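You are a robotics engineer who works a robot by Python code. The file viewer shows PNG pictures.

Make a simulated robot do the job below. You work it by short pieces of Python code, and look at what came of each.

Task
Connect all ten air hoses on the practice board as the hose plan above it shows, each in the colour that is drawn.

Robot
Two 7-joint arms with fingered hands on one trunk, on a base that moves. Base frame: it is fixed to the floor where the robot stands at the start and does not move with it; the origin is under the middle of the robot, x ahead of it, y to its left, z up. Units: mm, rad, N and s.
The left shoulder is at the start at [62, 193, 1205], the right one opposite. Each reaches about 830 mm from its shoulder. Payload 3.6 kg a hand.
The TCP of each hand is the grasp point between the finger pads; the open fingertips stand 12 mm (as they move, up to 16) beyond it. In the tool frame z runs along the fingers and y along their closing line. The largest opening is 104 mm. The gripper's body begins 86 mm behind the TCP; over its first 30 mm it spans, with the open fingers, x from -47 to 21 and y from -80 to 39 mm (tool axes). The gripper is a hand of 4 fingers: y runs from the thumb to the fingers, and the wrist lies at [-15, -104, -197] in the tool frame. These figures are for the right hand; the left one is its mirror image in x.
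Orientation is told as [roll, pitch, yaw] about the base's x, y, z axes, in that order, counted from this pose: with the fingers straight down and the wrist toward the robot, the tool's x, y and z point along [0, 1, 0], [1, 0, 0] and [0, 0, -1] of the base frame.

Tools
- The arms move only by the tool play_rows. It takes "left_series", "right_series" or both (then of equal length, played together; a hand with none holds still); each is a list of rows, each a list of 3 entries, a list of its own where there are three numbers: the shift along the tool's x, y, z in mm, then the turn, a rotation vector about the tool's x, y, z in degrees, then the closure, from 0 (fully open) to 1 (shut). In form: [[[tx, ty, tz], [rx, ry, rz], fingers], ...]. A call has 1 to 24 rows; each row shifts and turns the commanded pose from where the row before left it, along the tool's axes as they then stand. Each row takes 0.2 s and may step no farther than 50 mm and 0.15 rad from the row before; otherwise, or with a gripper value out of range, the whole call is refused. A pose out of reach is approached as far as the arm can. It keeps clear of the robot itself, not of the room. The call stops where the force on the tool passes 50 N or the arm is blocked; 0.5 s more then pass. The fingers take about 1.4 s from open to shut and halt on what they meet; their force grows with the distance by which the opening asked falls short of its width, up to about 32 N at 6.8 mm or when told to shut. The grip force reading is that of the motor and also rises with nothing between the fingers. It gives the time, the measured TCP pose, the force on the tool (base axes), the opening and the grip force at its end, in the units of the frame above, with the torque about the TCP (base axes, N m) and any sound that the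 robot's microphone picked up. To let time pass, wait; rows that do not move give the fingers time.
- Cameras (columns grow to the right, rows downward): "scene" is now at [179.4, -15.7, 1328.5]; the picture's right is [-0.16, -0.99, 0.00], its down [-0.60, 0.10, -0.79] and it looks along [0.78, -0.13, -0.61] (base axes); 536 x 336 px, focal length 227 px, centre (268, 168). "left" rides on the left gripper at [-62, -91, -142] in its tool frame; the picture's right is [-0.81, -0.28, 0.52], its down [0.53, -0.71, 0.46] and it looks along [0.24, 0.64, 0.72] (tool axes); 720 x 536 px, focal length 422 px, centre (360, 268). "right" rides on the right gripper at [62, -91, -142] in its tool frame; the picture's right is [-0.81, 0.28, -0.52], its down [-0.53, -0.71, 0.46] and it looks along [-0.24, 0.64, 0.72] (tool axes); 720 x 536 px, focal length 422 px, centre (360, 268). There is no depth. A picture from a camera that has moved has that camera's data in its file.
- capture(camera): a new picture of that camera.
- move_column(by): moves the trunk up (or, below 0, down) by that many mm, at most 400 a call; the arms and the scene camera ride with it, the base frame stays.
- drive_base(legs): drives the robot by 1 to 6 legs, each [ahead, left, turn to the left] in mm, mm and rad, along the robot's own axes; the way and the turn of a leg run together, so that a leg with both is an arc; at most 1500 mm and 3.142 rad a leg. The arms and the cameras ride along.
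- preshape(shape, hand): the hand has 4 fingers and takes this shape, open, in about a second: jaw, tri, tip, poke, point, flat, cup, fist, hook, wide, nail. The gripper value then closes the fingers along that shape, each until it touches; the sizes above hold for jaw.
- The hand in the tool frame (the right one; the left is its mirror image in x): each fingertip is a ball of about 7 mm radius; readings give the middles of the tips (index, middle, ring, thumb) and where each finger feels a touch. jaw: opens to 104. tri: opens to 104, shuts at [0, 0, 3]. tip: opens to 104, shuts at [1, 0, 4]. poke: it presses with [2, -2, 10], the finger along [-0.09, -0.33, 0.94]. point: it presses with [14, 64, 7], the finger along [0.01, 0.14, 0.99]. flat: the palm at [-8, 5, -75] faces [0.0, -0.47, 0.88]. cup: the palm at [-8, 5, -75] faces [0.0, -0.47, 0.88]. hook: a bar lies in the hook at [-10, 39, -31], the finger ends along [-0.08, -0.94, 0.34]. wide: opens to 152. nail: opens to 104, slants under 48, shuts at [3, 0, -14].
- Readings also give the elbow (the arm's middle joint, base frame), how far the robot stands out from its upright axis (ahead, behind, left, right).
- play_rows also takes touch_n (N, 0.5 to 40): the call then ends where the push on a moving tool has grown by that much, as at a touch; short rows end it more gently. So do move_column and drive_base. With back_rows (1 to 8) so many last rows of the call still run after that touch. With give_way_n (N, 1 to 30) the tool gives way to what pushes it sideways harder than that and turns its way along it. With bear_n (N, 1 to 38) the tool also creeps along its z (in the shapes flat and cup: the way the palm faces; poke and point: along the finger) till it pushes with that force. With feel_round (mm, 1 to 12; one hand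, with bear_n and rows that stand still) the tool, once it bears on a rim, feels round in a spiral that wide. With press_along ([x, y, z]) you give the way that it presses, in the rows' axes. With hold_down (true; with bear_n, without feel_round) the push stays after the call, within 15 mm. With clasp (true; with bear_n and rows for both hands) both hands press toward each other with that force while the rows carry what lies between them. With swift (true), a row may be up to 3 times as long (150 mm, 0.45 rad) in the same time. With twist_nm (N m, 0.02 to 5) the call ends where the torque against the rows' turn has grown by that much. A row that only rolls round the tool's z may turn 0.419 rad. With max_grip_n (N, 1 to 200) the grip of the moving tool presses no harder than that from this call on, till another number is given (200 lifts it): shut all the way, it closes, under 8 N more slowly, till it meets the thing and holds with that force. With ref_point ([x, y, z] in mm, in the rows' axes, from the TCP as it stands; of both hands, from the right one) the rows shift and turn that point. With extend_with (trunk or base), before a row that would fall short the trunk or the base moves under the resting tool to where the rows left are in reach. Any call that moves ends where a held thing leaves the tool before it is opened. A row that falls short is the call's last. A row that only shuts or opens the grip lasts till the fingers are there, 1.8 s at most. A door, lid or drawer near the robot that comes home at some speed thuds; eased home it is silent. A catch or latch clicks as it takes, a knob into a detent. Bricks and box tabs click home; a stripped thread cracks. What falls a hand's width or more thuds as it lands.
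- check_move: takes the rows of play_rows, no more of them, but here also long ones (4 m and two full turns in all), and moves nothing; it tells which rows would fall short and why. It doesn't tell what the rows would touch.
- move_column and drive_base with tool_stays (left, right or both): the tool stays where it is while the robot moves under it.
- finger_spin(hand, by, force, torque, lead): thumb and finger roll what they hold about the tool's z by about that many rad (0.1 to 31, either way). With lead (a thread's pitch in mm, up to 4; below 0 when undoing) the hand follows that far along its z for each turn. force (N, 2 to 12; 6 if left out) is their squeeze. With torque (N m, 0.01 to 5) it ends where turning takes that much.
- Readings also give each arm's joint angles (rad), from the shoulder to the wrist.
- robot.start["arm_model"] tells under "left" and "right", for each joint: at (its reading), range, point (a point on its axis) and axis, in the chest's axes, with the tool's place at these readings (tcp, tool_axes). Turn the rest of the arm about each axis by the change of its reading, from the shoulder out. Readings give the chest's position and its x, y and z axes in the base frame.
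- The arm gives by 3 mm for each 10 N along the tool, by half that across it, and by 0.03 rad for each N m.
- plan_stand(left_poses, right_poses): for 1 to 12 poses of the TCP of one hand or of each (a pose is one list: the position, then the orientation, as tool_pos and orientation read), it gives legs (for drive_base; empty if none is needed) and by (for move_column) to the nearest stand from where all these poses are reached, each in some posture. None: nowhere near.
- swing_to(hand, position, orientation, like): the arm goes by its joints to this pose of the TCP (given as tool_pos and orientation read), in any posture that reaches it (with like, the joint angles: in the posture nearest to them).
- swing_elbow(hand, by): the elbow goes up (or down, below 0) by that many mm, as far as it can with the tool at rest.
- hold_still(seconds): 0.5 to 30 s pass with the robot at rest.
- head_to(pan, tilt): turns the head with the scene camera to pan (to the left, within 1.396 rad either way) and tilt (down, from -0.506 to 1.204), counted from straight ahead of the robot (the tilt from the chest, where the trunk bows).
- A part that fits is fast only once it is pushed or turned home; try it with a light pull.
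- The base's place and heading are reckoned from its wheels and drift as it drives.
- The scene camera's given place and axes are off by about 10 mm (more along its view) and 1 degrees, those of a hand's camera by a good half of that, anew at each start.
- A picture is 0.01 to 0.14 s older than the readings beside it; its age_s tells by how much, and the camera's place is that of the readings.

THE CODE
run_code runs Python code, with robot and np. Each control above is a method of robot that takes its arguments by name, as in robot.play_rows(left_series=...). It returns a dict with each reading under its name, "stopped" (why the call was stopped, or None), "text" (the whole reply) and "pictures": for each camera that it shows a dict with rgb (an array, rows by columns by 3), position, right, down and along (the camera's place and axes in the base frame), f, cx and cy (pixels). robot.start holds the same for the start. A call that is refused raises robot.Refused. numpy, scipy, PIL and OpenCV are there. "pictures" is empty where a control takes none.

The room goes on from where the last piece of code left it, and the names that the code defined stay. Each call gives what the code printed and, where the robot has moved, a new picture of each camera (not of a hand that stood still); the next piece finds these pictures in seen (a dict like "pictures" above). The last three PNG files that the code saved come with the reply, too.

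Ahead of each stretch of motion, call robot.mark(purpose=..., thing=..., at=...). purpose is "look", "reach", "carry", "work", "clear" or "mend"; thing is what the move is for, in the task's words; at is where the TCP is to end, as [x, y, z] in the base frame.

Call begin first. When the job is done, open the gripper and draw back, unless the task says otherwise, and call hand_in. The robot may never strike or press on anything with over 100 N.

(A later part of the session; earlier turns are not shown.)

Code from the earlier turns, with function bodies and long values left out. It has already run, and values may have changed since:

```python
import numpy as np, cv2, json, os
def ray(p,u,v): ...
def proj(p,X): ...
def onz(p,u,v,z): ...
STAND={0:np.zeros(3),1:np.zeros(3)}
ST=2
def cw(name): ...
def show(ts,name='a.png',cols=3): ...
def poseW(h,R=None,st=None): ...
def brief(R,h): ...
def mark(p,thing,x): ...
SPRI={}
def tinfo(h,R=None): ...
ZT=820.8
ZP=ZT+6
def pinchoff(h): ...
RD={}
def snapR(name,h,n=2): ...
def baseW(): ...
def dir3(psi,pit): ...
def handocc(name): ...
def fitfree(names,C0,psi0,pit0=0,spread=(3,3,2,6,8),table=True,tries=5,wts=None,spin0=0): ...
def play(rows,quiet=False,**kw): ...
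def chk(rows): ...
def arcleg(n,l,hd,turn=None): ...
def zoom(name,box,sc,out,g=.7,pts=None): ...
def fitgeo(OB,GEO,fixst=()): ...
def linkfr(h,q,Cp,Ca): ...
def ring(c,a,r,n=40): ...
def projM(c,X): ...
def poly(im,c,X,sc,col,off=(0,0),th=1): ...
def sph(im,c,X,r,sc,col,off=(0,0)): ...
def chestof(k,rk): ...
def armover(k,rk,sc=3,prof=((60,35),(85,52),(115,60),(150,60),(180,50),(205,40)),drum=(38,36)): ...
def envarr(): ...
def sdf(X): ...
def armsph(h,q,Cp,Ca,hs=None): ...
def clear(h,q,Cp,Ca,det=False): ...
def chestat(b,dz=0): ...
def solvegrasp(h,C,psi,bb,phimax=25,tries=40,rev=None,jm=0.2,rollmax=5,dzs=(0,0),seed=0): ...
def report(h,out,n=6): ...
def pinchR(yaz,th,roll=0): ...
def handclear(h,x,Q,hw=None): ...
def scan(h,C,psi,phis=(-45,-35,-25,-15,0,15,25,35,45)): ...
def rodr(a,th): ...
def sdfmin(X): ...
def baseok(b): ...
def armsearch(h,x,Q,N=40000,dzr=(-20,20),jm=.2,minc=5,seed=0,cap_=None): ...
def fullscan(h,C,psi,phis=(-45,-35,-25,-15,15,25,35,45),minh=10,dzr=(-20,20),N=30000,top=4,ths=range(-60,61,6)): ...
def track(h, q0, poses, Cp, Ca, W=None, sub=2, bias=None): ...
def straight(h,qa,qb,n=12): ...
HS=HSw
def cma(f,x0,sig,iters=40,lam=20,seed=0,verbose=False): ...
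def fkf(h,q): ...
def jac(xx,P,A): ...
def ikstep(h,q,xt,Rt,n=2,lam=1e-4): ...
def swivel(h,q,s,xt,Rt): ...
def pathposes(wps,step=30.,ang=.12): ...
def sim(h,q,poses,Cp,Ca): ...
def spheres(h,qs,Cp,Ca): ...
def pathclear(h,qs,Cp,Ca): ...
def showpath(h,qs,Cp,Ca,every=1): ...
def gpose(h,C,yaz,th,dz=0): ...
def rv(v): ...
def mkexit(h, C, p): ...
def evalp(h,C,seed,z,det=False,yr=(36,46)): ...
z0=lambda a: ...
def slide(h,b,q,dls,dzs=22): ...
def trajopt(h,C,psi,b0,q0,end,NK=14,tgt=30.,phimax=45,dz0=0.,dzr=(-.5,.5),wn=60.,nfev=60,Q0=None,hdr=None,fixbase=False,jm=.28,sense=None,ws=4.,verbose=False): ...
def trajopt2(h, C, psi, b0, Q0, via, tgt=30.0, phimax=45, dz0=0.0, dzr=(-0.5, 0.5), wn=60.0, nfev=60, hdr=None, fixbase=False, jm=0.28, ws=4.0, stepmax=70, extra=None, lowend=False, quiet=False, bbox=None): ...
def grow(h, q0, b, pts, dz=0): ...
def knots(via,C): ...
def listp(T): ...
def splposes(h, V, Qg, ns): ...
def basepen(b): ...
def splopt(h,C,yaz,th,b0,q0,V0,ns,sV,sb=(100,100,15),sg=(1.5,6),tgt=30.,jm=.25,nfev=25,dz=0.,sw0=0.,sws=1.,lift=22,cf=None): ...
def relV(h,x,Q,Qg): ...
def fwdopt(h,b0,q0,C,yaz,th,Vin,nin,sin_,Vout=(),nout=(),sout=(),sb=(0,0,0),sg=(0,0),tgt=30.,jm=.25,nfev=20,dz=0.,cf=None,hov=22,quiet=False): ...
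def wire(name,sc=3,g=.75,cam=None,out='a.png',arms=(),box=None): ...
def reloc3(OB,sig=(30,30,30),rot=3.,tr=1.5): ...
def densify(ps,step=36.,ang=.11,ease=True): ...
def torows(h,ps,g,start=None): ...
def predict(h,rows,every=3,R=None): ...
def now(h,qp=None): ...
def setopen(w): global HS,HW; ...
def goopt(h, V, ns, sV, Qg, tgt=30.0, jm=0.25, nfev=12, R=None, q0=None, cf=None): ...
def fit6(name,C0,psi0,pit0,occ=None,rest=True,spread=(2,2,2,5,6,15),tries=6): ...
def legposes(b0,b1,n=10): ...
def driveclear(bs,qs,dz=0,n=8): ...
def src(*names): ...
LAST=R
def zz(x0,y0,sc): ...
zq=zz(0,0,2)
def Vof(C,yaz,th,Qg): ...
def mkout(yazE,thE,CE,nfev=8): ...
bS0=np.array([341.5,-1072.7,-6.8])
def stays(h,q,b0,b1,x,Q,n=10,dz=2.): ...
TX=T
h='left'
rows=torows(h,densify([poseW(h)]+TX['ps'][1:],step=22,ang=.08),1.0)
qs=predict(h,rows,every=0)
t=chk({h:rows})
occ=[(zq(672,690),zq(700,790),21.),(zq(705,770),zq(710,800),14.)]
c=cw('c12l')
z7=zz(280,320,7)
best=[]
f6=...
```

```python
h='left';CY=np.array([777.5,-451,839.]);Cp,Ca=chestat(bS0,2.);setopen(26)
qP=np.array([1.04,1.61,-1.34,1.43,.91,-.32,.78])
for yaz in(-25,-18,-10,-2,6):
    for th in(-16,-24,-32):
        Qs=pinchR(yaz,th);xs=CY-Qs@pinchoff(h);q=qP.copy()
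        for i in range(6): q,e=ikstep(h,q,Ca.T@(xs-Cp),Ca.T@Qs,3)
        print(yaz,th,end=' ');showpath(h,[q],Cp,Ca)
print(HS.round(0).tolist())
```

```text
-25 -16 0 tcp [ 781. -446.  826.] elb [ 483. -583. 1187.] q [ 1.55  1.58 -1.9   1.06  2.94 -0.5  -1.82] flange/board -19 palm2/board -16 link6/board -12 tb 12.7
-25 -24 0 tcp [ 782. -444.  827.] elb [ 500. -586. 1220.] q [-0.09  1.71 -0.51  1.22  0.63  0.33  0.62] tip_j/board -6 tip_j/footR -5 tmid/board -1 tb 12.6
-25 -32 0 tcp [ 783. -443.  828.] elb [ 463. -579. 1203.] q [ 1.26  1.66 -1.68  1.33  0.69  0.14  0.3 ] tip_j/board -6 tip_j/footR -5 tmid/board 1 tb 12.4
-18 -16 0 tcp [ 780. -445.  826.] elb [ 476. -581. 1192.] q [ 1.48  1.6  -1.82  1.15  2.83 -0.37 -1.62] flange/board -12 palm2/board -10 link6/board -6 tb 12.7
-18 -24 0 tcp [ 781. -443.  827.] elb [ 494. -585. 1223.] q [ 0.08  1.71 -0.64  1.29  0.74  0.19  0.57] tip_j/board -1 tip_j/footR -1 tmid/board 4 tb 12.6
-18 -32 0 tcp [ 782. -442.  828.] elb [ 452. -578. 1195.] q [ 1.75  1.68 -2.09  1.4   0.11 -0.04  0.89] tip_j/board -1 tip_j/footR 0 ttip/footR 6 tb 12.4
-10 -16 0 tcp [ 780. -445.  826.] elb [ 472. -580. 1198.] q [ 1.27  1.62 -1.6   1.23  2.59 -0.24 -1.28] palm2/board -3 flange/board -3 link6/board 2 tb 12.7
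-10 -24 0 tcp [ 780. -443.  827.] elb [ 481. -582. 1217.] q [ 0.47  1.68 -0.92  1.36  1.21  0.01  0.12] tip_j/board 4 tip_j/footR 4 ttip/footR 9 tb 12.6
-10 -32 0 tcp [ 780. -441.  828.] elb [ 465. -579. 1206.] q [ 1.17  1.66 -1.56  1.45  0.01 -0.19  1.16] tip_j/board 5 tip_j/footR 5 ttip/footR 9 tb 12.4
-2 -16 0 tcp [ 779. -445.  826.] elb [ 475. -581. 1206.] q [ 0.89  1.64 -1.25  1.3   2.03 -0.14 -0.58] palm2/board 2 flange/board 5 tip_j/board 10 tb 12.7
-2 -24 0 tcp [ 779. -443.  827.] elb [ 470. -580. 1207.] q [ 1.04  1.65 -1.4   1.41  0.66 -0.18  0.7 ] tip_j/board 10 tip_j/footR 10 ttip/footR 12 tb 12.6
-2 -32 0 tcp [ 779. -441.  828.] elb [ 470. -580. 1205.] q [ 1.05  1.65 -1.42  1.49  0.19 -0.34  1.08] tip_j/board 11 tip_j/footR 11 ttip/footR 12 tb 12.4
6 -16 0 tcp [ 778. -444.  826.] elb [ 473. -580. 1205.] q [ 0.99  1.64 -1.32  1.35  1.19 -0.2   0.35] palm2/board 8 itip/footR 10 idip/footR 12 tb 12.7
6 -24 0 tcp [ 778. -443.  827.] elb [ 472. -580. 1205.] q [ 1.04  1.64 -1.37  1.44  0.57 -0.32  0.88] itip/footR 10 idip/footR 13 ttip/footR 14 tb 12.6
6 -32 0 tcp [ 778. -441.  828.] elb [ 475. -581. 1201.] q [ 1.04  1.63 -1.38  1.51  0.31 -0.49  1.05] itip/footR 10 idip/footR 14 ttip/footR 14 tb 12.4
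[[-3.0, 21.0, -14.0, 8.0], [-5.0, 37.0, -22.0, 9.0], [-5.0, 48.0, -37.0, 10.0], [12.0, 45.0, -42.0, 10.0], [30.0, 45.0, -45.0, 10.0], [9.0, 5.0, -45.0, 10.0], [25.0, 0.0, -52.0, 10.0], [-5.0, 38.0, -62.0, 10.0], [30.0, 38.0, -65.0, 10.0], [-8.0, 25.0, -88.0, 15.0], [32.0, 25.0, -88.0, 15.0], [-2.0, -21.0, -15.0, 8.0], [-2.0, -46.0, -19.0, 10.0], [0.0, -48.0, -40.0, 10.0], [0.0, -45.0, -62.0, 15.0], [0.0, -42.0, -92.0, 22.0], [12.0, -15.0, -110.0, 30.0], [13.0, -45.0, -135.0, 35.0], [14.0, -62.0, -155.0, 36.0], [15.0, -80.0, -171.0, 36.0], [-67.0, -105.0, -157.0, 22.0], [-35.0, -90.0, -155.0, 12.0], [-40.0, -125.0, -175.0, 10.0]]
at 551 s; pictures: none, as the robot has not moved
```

```python
h='left';xE,QE=poseW(h);q0=np.array(LAST['left_joint angles']);Qs=pinchR(0,-26);xs=CY-Qs@pinchoff(h)
for bE in(bS0,np.array([330,-1000,-15.])):
    print('stand',bE);q=q0.copy();mn=[]
    for b in legposes(baseW(),bE,12):
        Cp,Ca=chestat(b,2.);q,e=ikstep(h,q,Ca.T@(xE-Cp),Ca.T@QE,3);D,tb=pathclear(h,[q],Cp,Ca);mn.append(D[:,:,3:].min().round())
    print(mn);showpath(h,[q],Cp,Ca)
    ps=densify([(xE,QE),(xs+[3,-6,30],Qs),(xs,Qs)],step=15,ang=.08);qd,er=sim(h,q,ps,Cp,Ca);showpath(h,qd,Cp,Ca,3)
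    for k in range(3):
        q,e=swivel(h,qd[-1],-.7*(k+1),Ca.T@(xs-Cp),Ca.T@Qs);print('  swivel',k,end=' ');showpath(h,[q],Cp,Ca)
```

```text
stand [  341.5 -1072.7    -6.8]
[np.float64(35.0), np.float64(35.0), np.float64(34.0), np.float64(35.0), np.float64(36.0), np.float64(38.0), np.float64(38.0), np.float64(38.0), np.float64(38.0), np.float64(38.0), np.float64(38.0), np.float64(38.0), np.float64(38.0)]
0 tcp [ 792. -461.  858.] elb [ 676. -703. 1240.] q [-0.89  2.44 -0.65  0.99  0.63  0.62  2.28] idip/footR 22 ipip/footR 24 itip/footR 25 tb 30.6
0 tcp [ 792. -461.  858.] elb [ 674. -702. 1248.] q [-0.85  2.43 -0.64  1.04  0.63  0.55  2.23] idip/footR 23 itip/footR 26 ipip/footR 26 tb 31.7
3 tcp [ 788. -458.  858.] elb [ 635. -670. 1286.] q [-0.6   2.3  -0.52  1.3   0.6   0.18  1.87] itip/footR 29 idip/footR 30 tip_j/board 37 tb 37.6
6 tcp [ 784. -453.  858.] elb [ 559. -617. 1285.] q [-0.26  2.02 -0.47  1.45  0.38 -0.11  1.58] tip_j/board 27 itip/footR 30 tmid/board 33 tb 42.3
9 tcp [ 781. -447.  852.] elb [ 499. -589. 1255.] q [ 0.17  1.81 -0.7   1.51  0.09 -0.22  1.49] tip_j/board 16 tmid/board 24 itip/footR 26 tb 37.8
11 tcp [ 779. -442.  827.] elb [ 496. -585. 1228.] q [ 0.11  1.72 -0.62  1.44  0.08 -0.21  1.43] tip_j/board 12 tip_j/footR 12 ttip/footR 12 tb 12.6
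  swivel 0 0 tcp [ 779. -442.  827.] elb [ 480. -581. 1215.] q [ 0.53  1.67 -0.95  1.44  0.34 -0.23  1.08] tip_j/board 12 tip_j/footR 12 ttip/footR 12 tb 12.6
  swivel 1 0 tcp [ 779. -442.  827.] elb [ 471. -580. 1207.] q [ 1.02  1.65 -1.38  1.44  0.47 -0.25  0.89] tip_j/board 12 tip_j/footR 12 ttip/footR 12 tb 12.6
  swivel 2 0 tcp [ 779. -442.  827.] elb [ 463. -579. 1199.] q [ 1.53  1.65 -1.84  1.44  0.57 -0.27  0.74] tip_j/board 12 tip_j/footR 12 ttip/footR 12 tb 12.6
stand [  330. -1000.   -15.]
[np.float64(35.0), np.float64(35.0), np.float64(34.0), np.float64(34.0), np.float64(35.0), np.float64(36.0), np.float64(37.0), np.float64(38.0), np.float64(38.0), np.float64(38.0), np.float64(38.0), np.float64(38.0), np.float64(38.0)]
0 tcp [ 792. -461.  858.] elb [ 702. -677. 1284.] q [-0.69  2.44 -0.74  1.34  0.7   0.42  2.19] idip/footR 22 ipip/footR 24 itip/footR 25 tb 30.6
0 tcp [ 792. -461.  858.] elb [ 697. -672. 1291.] q [-0.65  2.42 -0.72  1.38  0.7   0.36  2.13] idip/footR 23 itip/footR 26 ipip/footR 26 tb 31.7
3 tcp [ 788. -458.  858.] elb [ 641. -618. 1318.] q [-0.33  2.23 -0.66  1.58  0.6  -0.03  1.82] itip/footR 29 idip/footR 30 tip_j/board 37 tb 37.6
6 tcp [ 784. -453.  858.] elb [ 567. -563. 1306.] q [ 0.12  2.   -0.83  1.72  0.28 -0.31  1.69] tip_j/board 27 itip/footR 30 tmid/board 33 tb 42.4
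9 tcp [ 781. -447.  852.] elb [ 529. -541. 1285.] q [ 0.46  1.91 -1.11  1.77 -0.09 -0.43  1.79] tip_j/board 16 tmid/board 24 itip/footR 26 tb 37.8
11 tcp [ 779. -442.  827.] elb [ 530. -536. 1261.] q [ 0.47  1.83 -1.13  1.7  -0.14 -0.43  1.81] tip_j/board 12 tip_j/footR 12 ttip/footR 12 tb 12.6
  swivel 0 0 tcp [ 779. -442.  827.] elb [ 503. -527. 1244.] q [ 0.96  1.8  -1.49  1.7   0.03 -0.43  1.5 ] tip_j/board 12 tip_j/footR 12 ttip/footR 12 tb 12.6
  swivel 1 0 tcp [ 779. -442.  827.] elb [ 478. -521. 1224.] q [ 1.45  1.81 -1.86  1.7   0.2  -0.44  1.21] tip_j/board 12 tip_j/footR 12 ttip/footR 12 tb 12.6
  swivel 2 0 tcp [ 779. -442.  827.] elb [ 451. -519. 1195.] q [ 1.93  1.87 -2.19  1.71  0.37 -0.48  0.88] tip_j/board 12 tip_j/footR 12 ttip/footR 12 tb 12.6
at 551 s; pictures: none, as the robot has not moved
```

```python
def drives2(legs,**kw):
    global ST,LAST
    old=STAND[ST].copy();R=robot.drive_base(legs=[[float(a) for a in g] for g in legs],**kw);LAST=R;ST=max(STAND)+1;STAND[ST]=old;SPRI[ST]=old.copy()
    print('drive',R['stopped'],baseW());return R
mark('reach','yellow hose plug on the foot rail',xs)
leg=arcleg(*bS0);print(leg)
R=drives2([leg],tool_stays='left');brief(R,'left');now('left')
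snapR('c13s','scene');snapR('c13l','left')
wire('c13s',sc=3,out='a.png',arms=());wire('c13l',sc=2,out='b.png')
```

```text
[100.58267717336027, -226.6102677526643, 0.7871434926494425]
drive None [  337.8 -1077.7    -5.6]
left t 557.7 tcp [ 779.4 -456.7  859.3] yaw/pitch [-88.  -36.7] F [ 0.4 -0.4  0.1] w 0.1 gf 7.6 stop None
    stops so far: 1, the hardest at 57 N
0 tcp [ 781. -457.  859.] elb [ 667. -701. 1237.] q [-0.91  2.44 -0.65  0.96  0.62  0.64  2.31] idip/footR 18 ipip/footR 22 itip/footR 22 tb 31.3
at 558 s; pictures: scene, right, left, a.png, b.png
```

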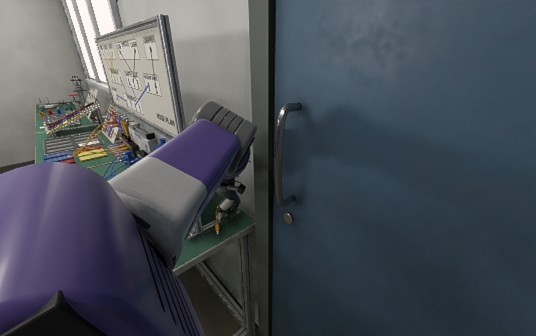

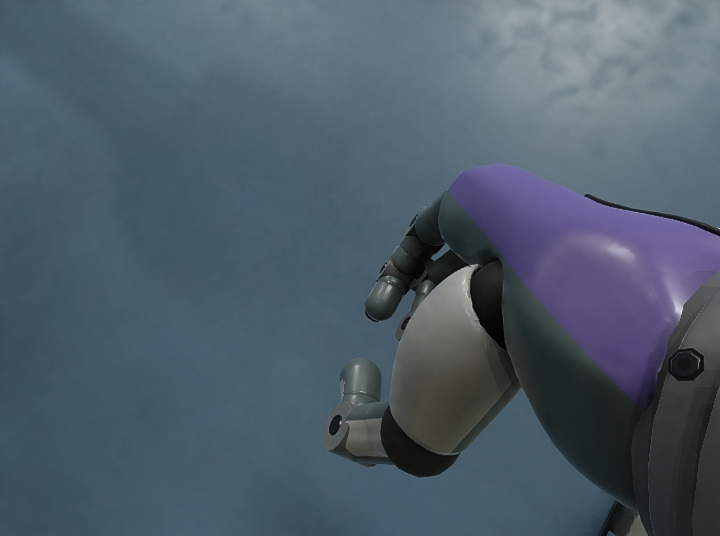

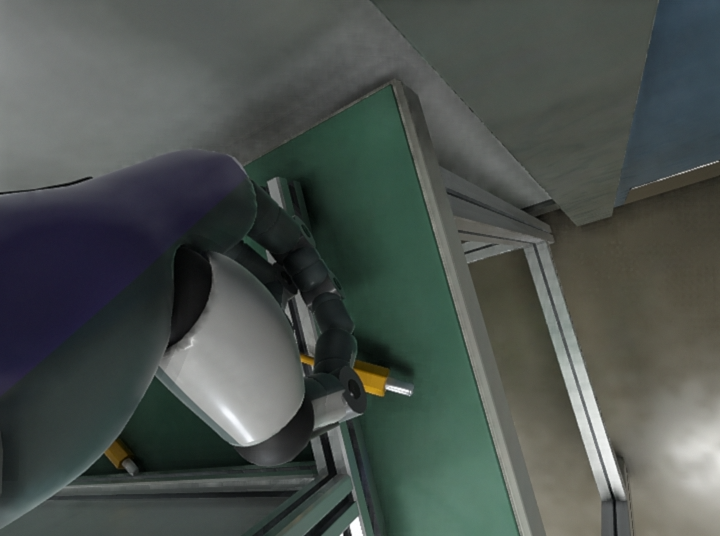

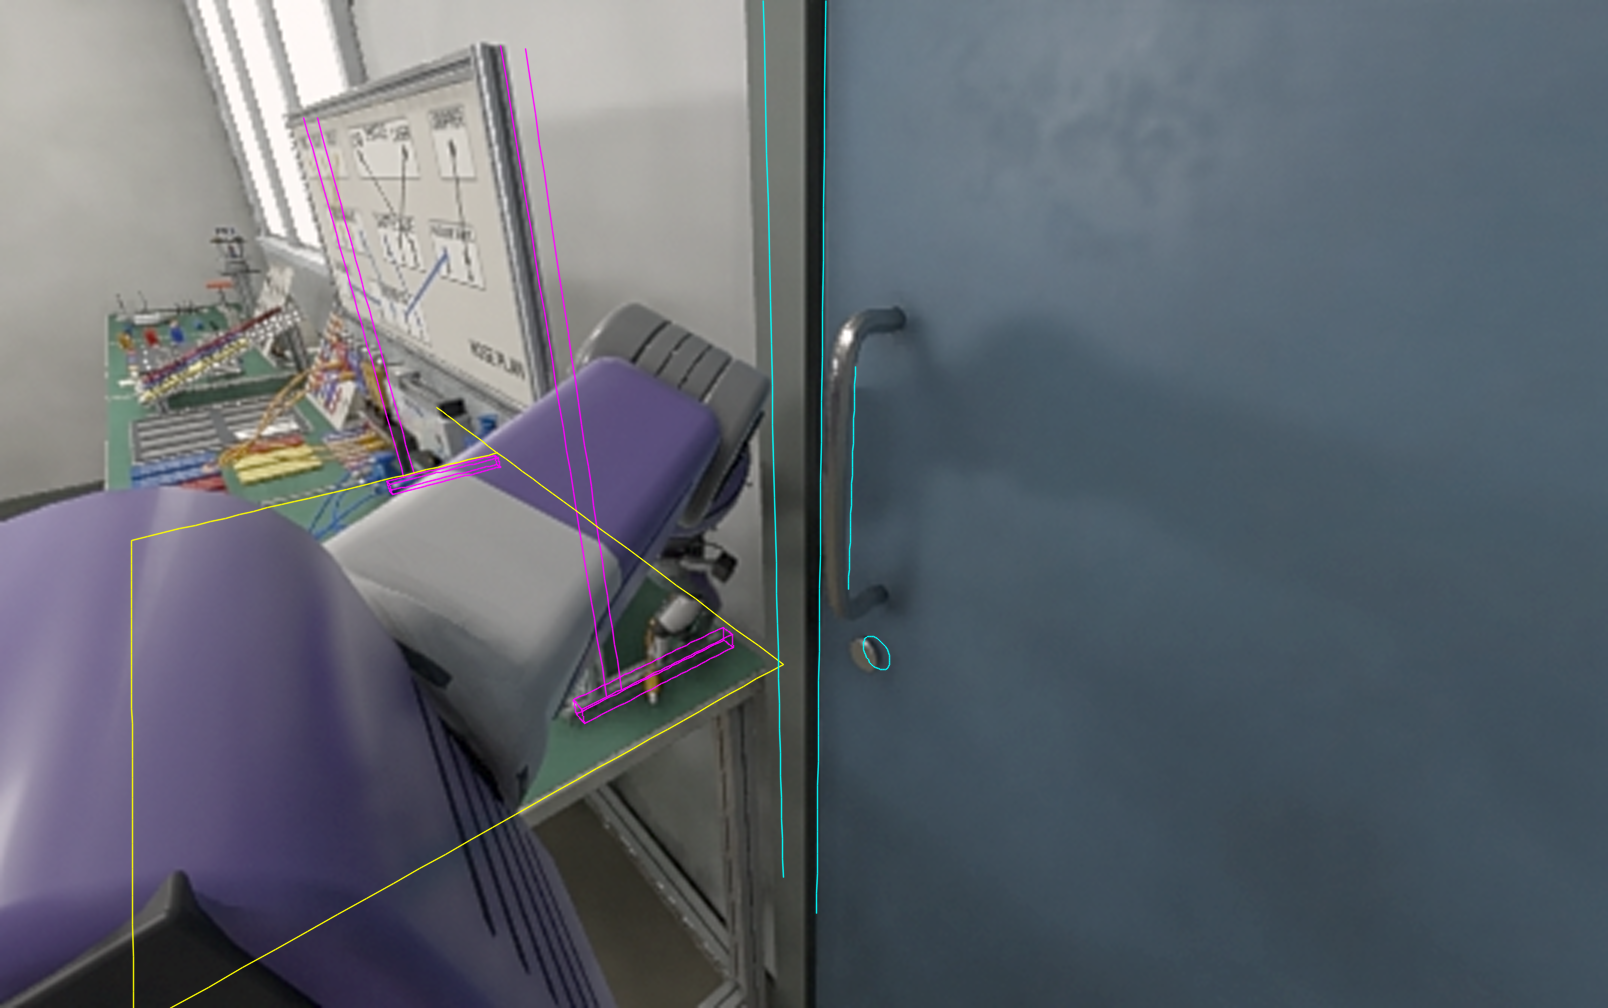

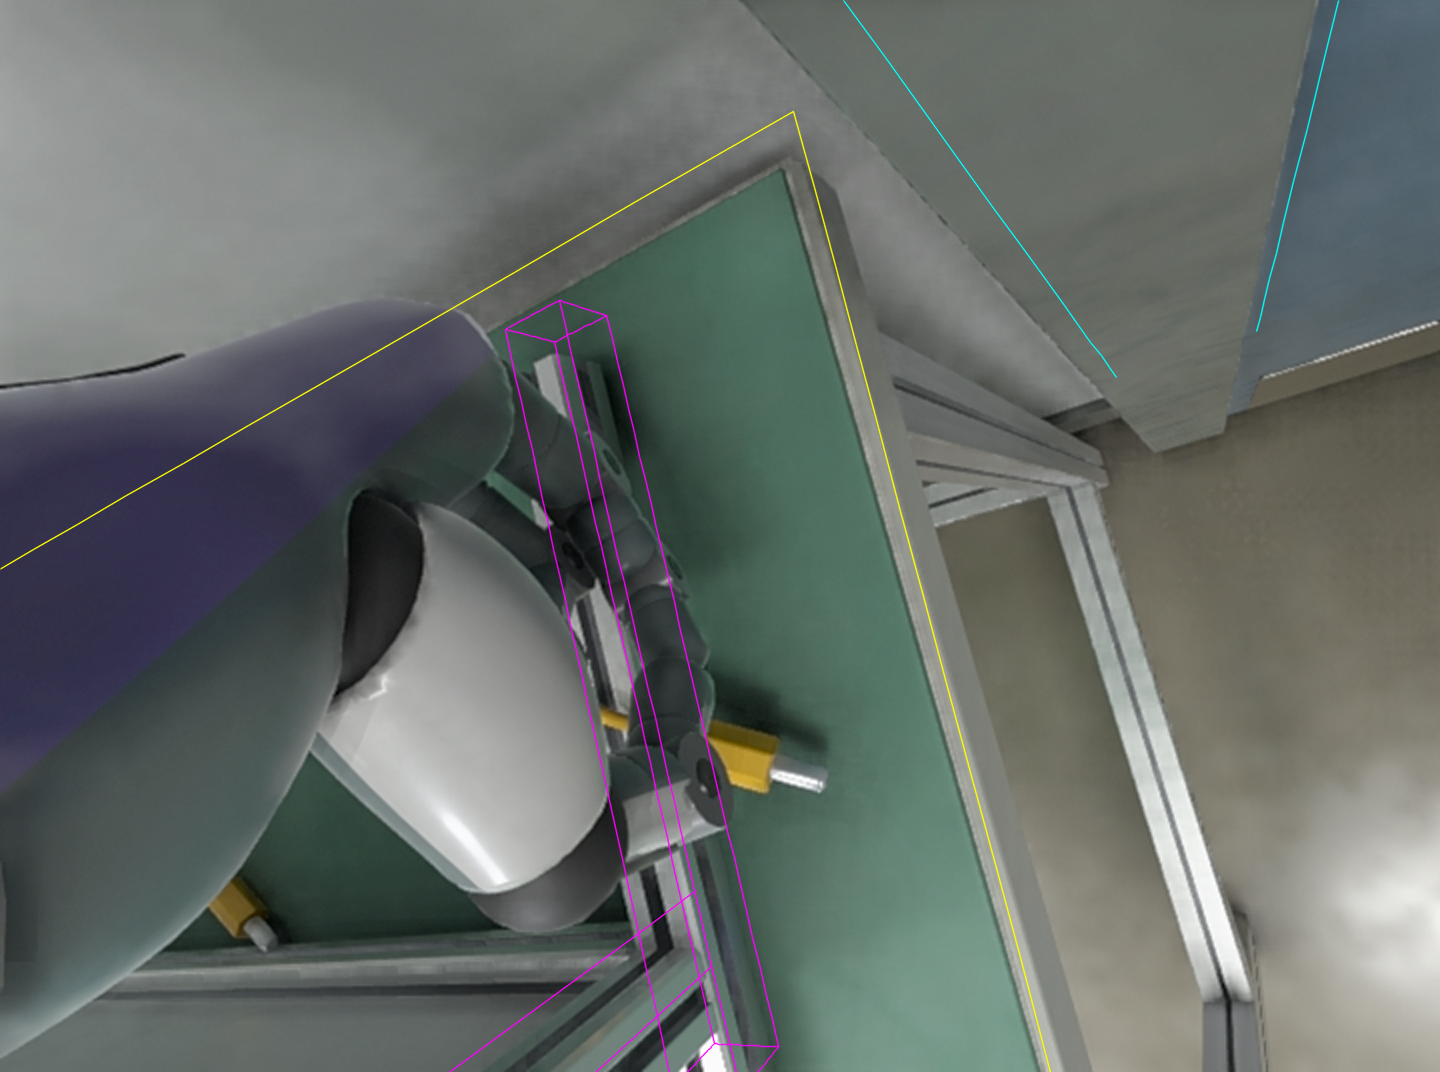

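```python
z3_=zz(0,0,3)
OB=[('c13l',zq(782,168),('nw','lb',ZT)),('c13l',zq(1038,1068),(None,'lb',ZT)),('c13l',zq(492,330),('nw',None,ZT)),('c13l',zq(556,353),('nf1','lf',ZT+20)),
('c13l',zq(742,2),('nfr','lfr0',None)),('c13l',zq(1108,400),('nfr','lfr0',None)),('c13l',zq(1317,2),('nfr','lfr1',None)),('c13l',zq(680,850),(None,'lf',ZT+20)),
('c13s',z3_(866,654),('nlock','llock','zlock')),('c13s',z3_(748,3),('nfr','lfr0',None)),('c13s',z3_(809,3),('nfr','lfr1',None)),('c13s',z3_(504,47),('n1','lf','zt'))]
CC=reloc3(OB);now('left');wire('c13l',sc=1,out='b.png',cam=CC['c13l']);wire('c13s',sc=3,out='a.png',cam=CC['c13s'],box=(80,0,320,260))
zoom('c13s',(195,200,245,250),14,'c.png',pts=[CY,CY+25*dir3(-120,-10)])
```

```text
base [  337.8 -1077.7    -5.6] -> [  336.2 -1073.1    -6.8] resid [0.5 0.4 0.4 0.2 0.2 0.3 0.4 0.8 0.4 0.6 0.1 1. ] cam [-0.9 -0.2 -0.1 -0.6 -0.4  2.8  0.1 -0.  -0.8  0.7  0.3 -0. ]
0 tcp [ 792. -461.  859.] elb [ 673. -704. 1237.] q [-0.91  2.44 -0.65  0.96  0.62  0.64  2.31] idip/footR 22 ipip/footR 25 itip/footR 26 tb 31.3
at 558 s; pictures: b.png, a.png, c.png
```

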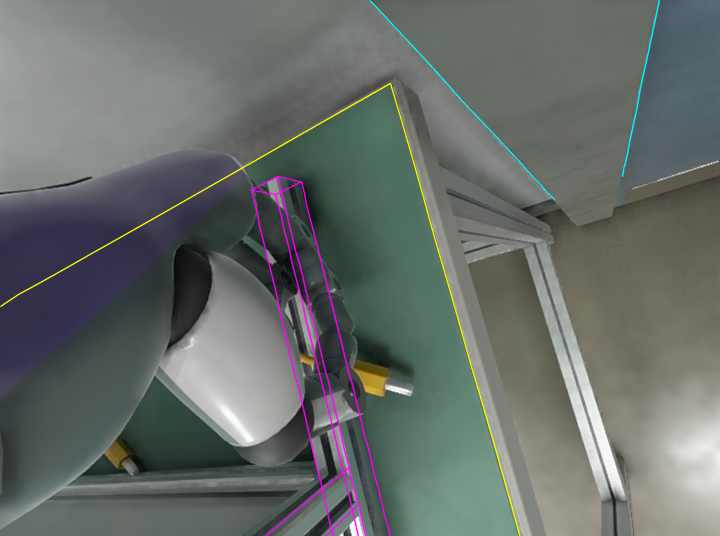

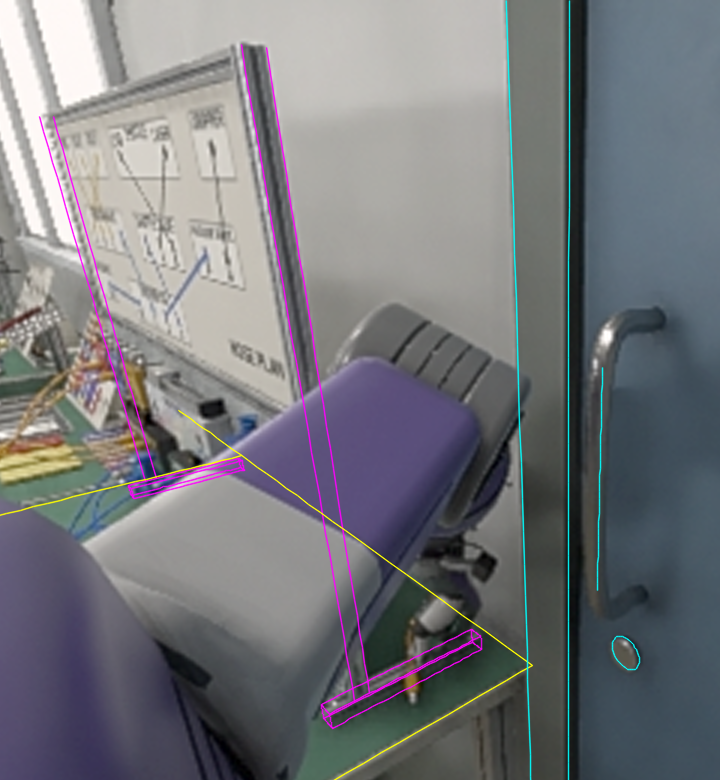

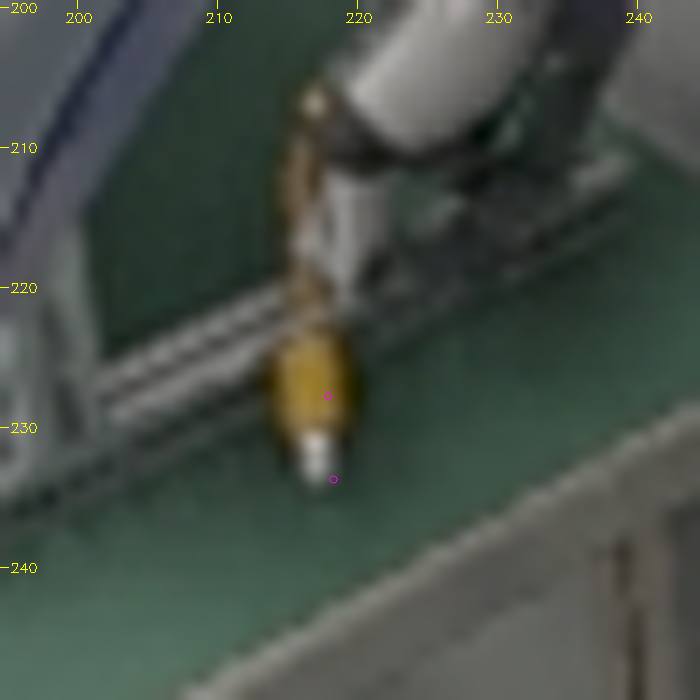

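```python
h='left';setopen(28);Qs=pinchR(0,-26);xs=CY-Qs@pinchoff(h)
ps=densify([poseW(h),(xs+[3,-6,24],Qs)],step=15,ang=.11);g=np.interp(np.arange(len(ps)),[0,3,99],[.9,.73,.73]);rows=torows(h,ps,g)
qs=predict(h,rows,every=3);t=chk({h:rows})
if 'every row' in t:
    R=play({h:rows});tinfo(h);now(h,qs[-1]);snapR('c14l','left');snapR('c14s','scene');wire('c14l',sc=2,out='b.png',g=.7)
    f6=fit6('c14l',CY,-120,-10,occ=handocc('c14l'),rest=False,spread=(1.5,1.5,2,4,6,12),tries=5);show([f6['img']],'a.png',1)
```

```text
0 tcp [ 790. -460.  859.] elb [ 669. -702. 1247.] q [-0.86  2.44 -0.63  1.03  0.63  0.56  2.24] idip/footR 23 itip/footR 26 ipip/footR 27 tb 32.0
3 tcp [ 786. -455.  855.] elb [ 614. -655. 1287.] q [-0.55  2.23 -0.47  1.32  0.57  0.1   1.78] itip/footR 26 idip/footR 28 tip_j/board 32 tb 36.1
6 tcp [ 782. -449.  852.] elb [ 513. -594. 1261.] q [-0.05  1.86 -0.53  1.48  0.21 -0.2   1.48] tip_j/board 20 itip/footR 26 tmid/board 27 tb 38.7
7 tcp [ 782. -448.  851.] elb [ 499. -589. 1253.] q [ 0.09  1.81 -0.62  1.49  0.12 -0.22  1.48] tip_j/board 18 tmid/board 25 itip/footR 26 tb 36.6
  least clearance 18.5 rail 23.3 bench 99.0 joint margin 0.13 err 10.6
check: every row is in reach
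left fingertips at the last pose, as now bent (base frame): [[711.0, -542.0, 862.0], [703.0, -545.0, 908.0], [708.0, -534.0, 922.0], [704.0, -535.0, 863.0]]
  left ends at [ 782. -448.  851.] max n tcp 790 cam 804 min z 851
left t 559.8 tcp [ 782.6 -448.6  850.2] yaw/pitch [-90.1 -54.1] F [-0.3  0.1 -0.2] w 27.2 gf 0.1 stop None
    left joints allow a turn about the tool's z of: [1.571, -2.967]
    stops so far: 1, the hardest at 57 N
  tips W [ 803.4 -456.3  860.7] [ 761.3 -456.9  862.8] tool [-2.3, 20.8, -12.8] [-1.9, -21.3, -14.9] M [ 0.01  0.01 -0.01]
0 tcp [ 783. -449.  850.] elb [ 502. -589. 1253.] q [ 0.07  1.81 -0.61  1.5   0.09 -0.23  1.51] tip_j/board 19 itip/footR 26 tmid/board 26 tb 35.6
  joints - predicted [-0.02  0.    0.01  0.   -0.03 -0.01  0.03] elbow off 1.5
c14l -774 C [ 770.8 -457.9  843.5] psi -119.5 pitch -11.9 spin -19 low 13.6
c14l -772 C [ 770.8 -457.7  843.3] psi -119.4 pitch -12.0 spin -19 low 13.5
c14l -769 C [ 771.1 -457.3  843.3] psi -119.1 pitch -13.2 spin -19 low 13.2
at 560 s; pictures: scene, left, b.png, a.png
```

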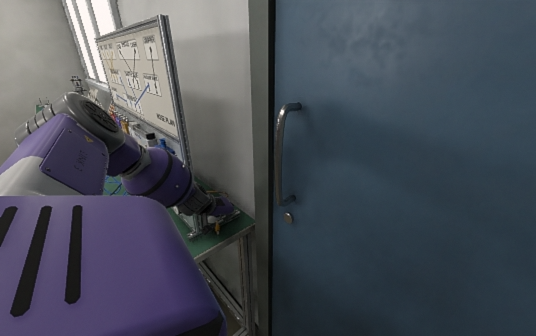

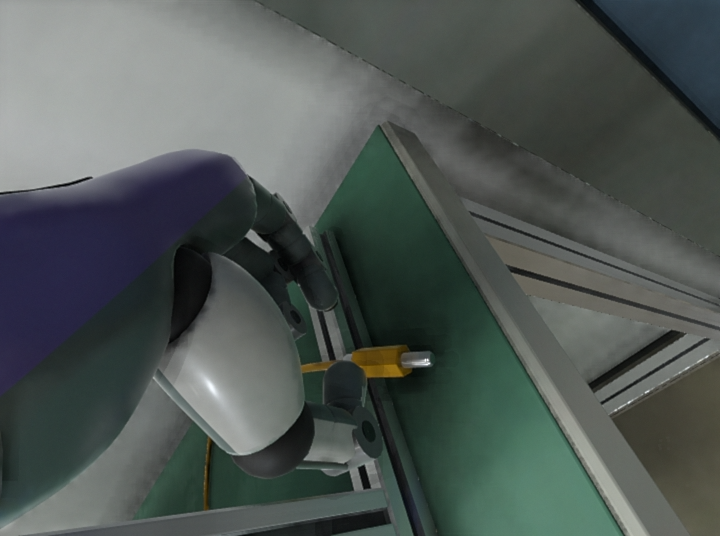

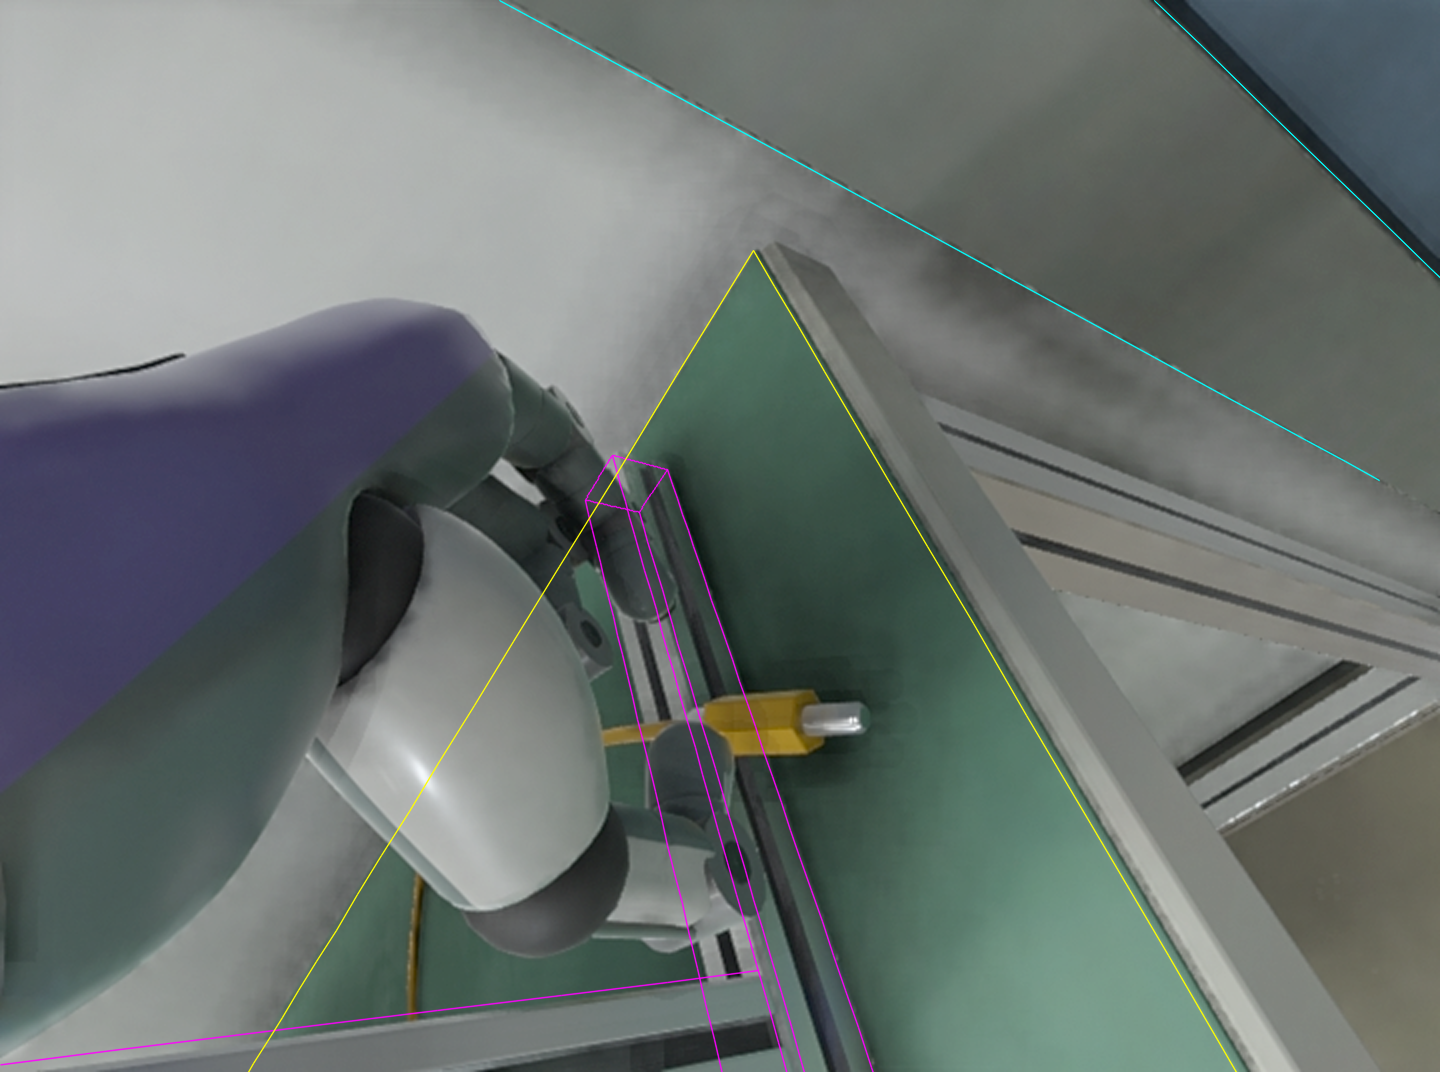

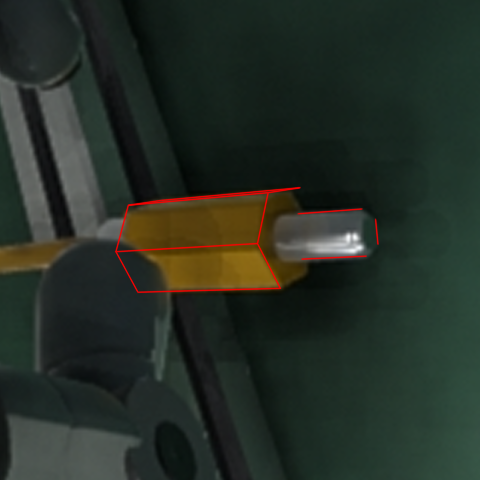

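```python
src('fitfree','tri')
def tri2(obs):
    A=np.zeros((3,3));b=np.zeros(3)
    for k,uv in obs:
        o,d=ray(cw(k),*uv);d=d/np.linalg.norm(d);M=np.eye(3)-np.outer(d,d);A+=M;b+=M@o
    X=np.linalg.solve(A,b);return X,[ (proj(cw(k),X)-uv).round(1) for k,uv in obs]
print(tri2([('c13l',zq(823,779)),('c14l',zq(865,718))]));print(tri2([('c13l',zq(772,767)),('c14l',zq(808,721))]))
print(tri2([('c13l',zq(556,353)),('c14l',zq(620,452))]),tri2([('c13l',zq(782,168)),('c14l',zq(753,252))]))
print('hose at rail',onz(cw('c14l'),*zq(655,731),ZT+22),onz(cw('c13l'),*zq(612,718),ZT+22))
```

```text
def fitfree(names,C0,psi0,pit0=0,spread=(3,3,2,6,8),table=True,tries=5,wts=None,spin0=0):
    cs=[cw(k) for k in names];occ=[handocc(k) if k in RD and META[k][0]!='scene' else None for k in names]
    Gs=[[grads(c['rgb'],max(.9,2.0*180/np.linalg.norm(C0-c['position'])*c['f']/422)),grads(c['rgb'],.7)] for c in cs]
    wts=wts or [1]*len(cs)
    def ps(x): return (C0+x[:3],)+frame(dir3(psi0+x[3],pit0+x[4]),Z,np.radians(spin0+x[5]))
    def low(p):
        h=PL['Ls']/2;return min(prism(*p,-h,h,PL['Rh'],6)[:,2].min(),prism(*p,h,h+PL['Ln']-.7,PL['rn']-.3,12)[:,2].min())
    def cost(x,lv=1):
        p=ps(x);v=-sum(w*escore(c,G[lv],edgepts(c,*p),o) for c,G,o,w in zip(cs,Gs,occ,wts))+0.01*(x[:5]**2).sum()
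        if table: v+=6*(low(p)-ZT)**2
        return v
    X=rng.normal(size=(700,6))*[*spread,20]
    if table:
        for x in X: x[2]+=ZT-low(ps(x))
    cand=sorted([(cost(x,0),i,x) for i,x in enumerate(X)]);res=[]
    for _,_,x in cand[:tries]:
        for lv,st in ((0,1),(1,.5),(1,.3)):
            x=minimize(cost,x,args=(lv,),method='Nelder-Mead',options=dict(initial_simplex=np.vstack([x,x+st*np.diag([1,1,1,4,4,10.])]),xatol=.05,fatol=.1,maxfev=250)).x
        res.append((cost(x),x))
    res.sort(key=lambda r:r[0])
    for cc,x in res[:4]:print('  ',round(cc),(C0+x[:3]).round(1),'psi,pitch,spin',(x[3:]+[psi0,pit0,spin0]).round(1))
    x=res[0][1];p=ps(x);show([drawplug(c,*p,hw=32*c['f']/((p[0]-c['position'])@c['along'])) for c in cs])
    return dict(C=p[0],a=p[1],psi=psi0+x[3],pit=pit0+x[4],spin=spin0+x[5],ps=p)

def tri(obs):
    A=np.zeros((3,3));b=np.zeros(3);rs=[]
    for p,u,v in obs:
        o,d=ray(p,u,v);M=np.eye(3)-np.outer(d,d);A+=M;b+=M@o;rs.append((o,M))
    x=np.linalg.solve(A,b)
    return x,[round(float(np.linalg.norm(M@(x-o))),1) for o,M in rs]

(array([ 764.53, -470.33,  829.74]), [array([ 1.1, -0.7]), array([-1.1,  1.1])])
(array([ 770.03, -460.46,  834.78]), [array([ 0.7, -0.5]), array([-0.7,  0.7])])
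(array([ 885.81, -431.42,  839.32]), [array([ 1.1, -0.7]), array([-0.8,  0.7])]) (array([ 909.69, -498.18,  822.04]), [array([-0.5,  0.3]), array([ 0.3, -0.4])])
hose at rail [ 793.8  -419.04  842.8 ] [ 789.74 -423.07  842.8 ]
at 560 s; pictures: none, as the robot has not moved
```

```python
h='left';CY=np.array([775.5,-451.5,837.8]);x,Q=poseW(h);xs=CY-Qs@pinchoff(h)
rows=torows(h,[(xs+[2,-2,17],Qs),(xs+[0,0,7],Qs),(xs,Qs)],.73);qs=predict(h,rows,every=1)
R=play({h:rows});tinfo(h);snapR('c15l','left');zoom('c15l',(260,260,460,440),5,'a.png',g=.6,pts=[CY])
print(tri2([('c13l',zq(823,779)),('c14l',zq(865,718))])[0],proj(cw('c15l'),np.array([764.5,-470.3,829.7])))
```

```text
0 tcp [ 779. -445.  843.] elb [ 497. -587. 1245.] q [ 0.09  1.78 -0.63  1.48  0.07 -0.22  1.51] tip_j/board 15 itip/footR 19 ttip/footR 19 tb 28.3
1 tcp [ 777. -443.  833.] elb [ 495. -585. 1235.] q [ 0.07  1.75 -0.6   1.45  0.06 -0.22  1.49] tip_j/board 13 ttip/footR 13 itip/footR 13 tb 18.3
2 tcp [ 777. -443.  826.] elb [ 494. -584. 1228.] q [ 0.04  1.72 -0.56  1.44  0.07 -0.22  1.46] tip_j/board 13 tip_j/footR 13 ttip/footR 13 tb 11.3
  least clearance 13.0 rail 13.0 bench 97.2 joint margin 0.78 err 0.5
left t 560.8 tcp [ 775.4 -442.   827.5] yaw/pitch [-90.1 -54.1] F [ 0.1  0.7 -0.3] w 27.2 gf 0.1 stop None
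    left joints allow a turn about the tool's z of: [1.396, -2.967]
    stops so far: 1, the hardest at 57 N
  tips W [ 796.2 -449.7  837.9] [ 754.1 -450.3  840.1] tool [-2.3, 20.8, -12.8] [-1.9, -21.3, -14.9] M [ 0.01 -0.   -0.01]
[ 764.53 -470.33  829.74] [385.26 329.74]
at 561 s; pictures: scene, left, a.png
```

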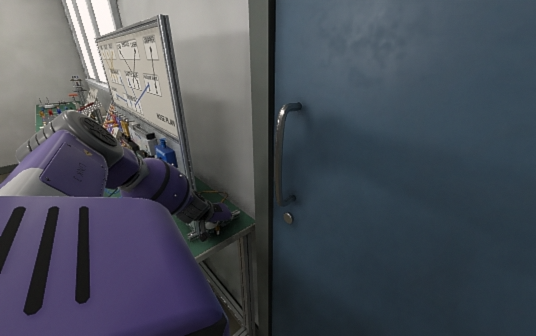

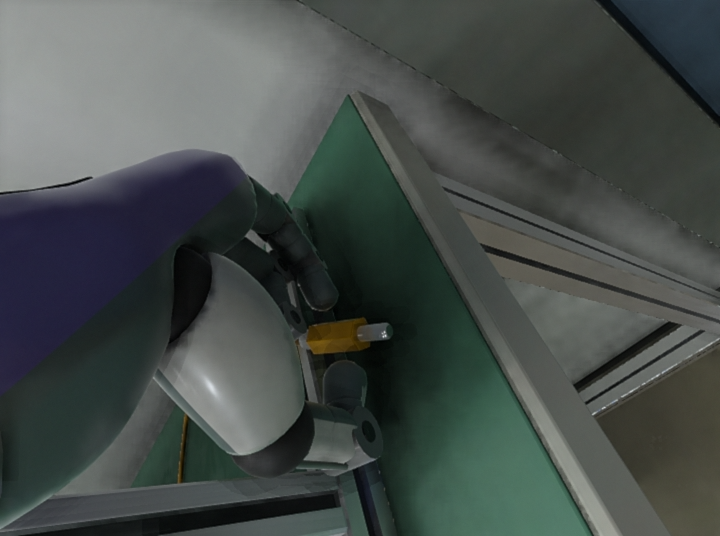

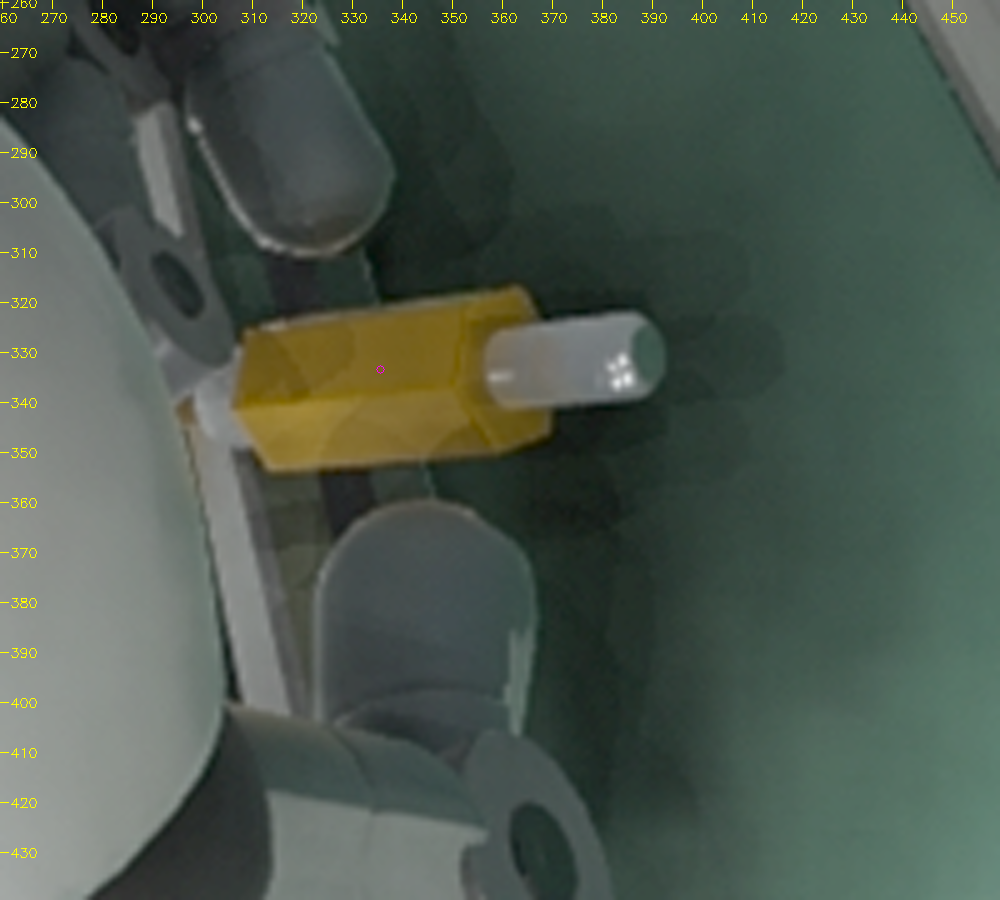

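```python
z5=zz(260,260,5)
tipP,e1=tri2([('c13l',zq(823,779)),('c14l',zq(865,718)),('c15l',z5(648,354))]);frP,e2=tri2([('c13l',zq(772,767)),('c14l',zq(808,721)),('c15l',z5(502,371))]);print(tipP,e1,frP,e2)
f6=fitfree(['c13l','c14l','c15l'],CY,-119,-14,spread=(1.5,1.5,1.5,3,5),table=False,spin0=-19)
x,Q=poseW('left');print('plug in tool',Q.T@(f6['C']-x),'axis',Q.T@f6['a'],'pinch',pinchoff('left'))
for k in('k4b','k4c'): print(k,RD[k]['left_fingertips'],RD[k]['left_touch'])
```

```text
[ 764.53 -470.04  828.65] [array([ 1.4, -1.3]), array([0.4, 1.7]), array([-2. ,  0.1])] [ 769.99 -459.93  833.68] [array([ 0.8, -0.9]), array([0.6, 1.7]), array([-1.5, -0.6])]
   -1330 [ 775.5 -450.4  837.5] psi,pitch,spin [-120.7  -16.9  -14.9]
   -1330 [ 775.5 -450.4  837.5] psi,pitch,spin [-120.7  -16.9  -15. ]
   -1328 [ 775.5 -450.5  837.6] psi,pitch,spin [-120.7  -17.1  -14.3]
   -1312 [ 775.4 -451.   837.8] psi,pitch,spin [-120.2  -16.4  -12.3]
plug in tool [ -3.14   0.08 -12.69] axis [-0.87 -0.49 -0.1 ] pinch [ -2.6  -1.  -14.4]
Traceback (most recent call last):
  File "code309", line 5, in <module>
    for k in('k4b','k4c'): print(k,RD[k]['left_fingertips'],RD[k]['left_touch'])
                                                            ~~~~~^^^^^^^^^^^^^^
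KeyError: 'left_touch'
at 561 s; pictures: a.png
```

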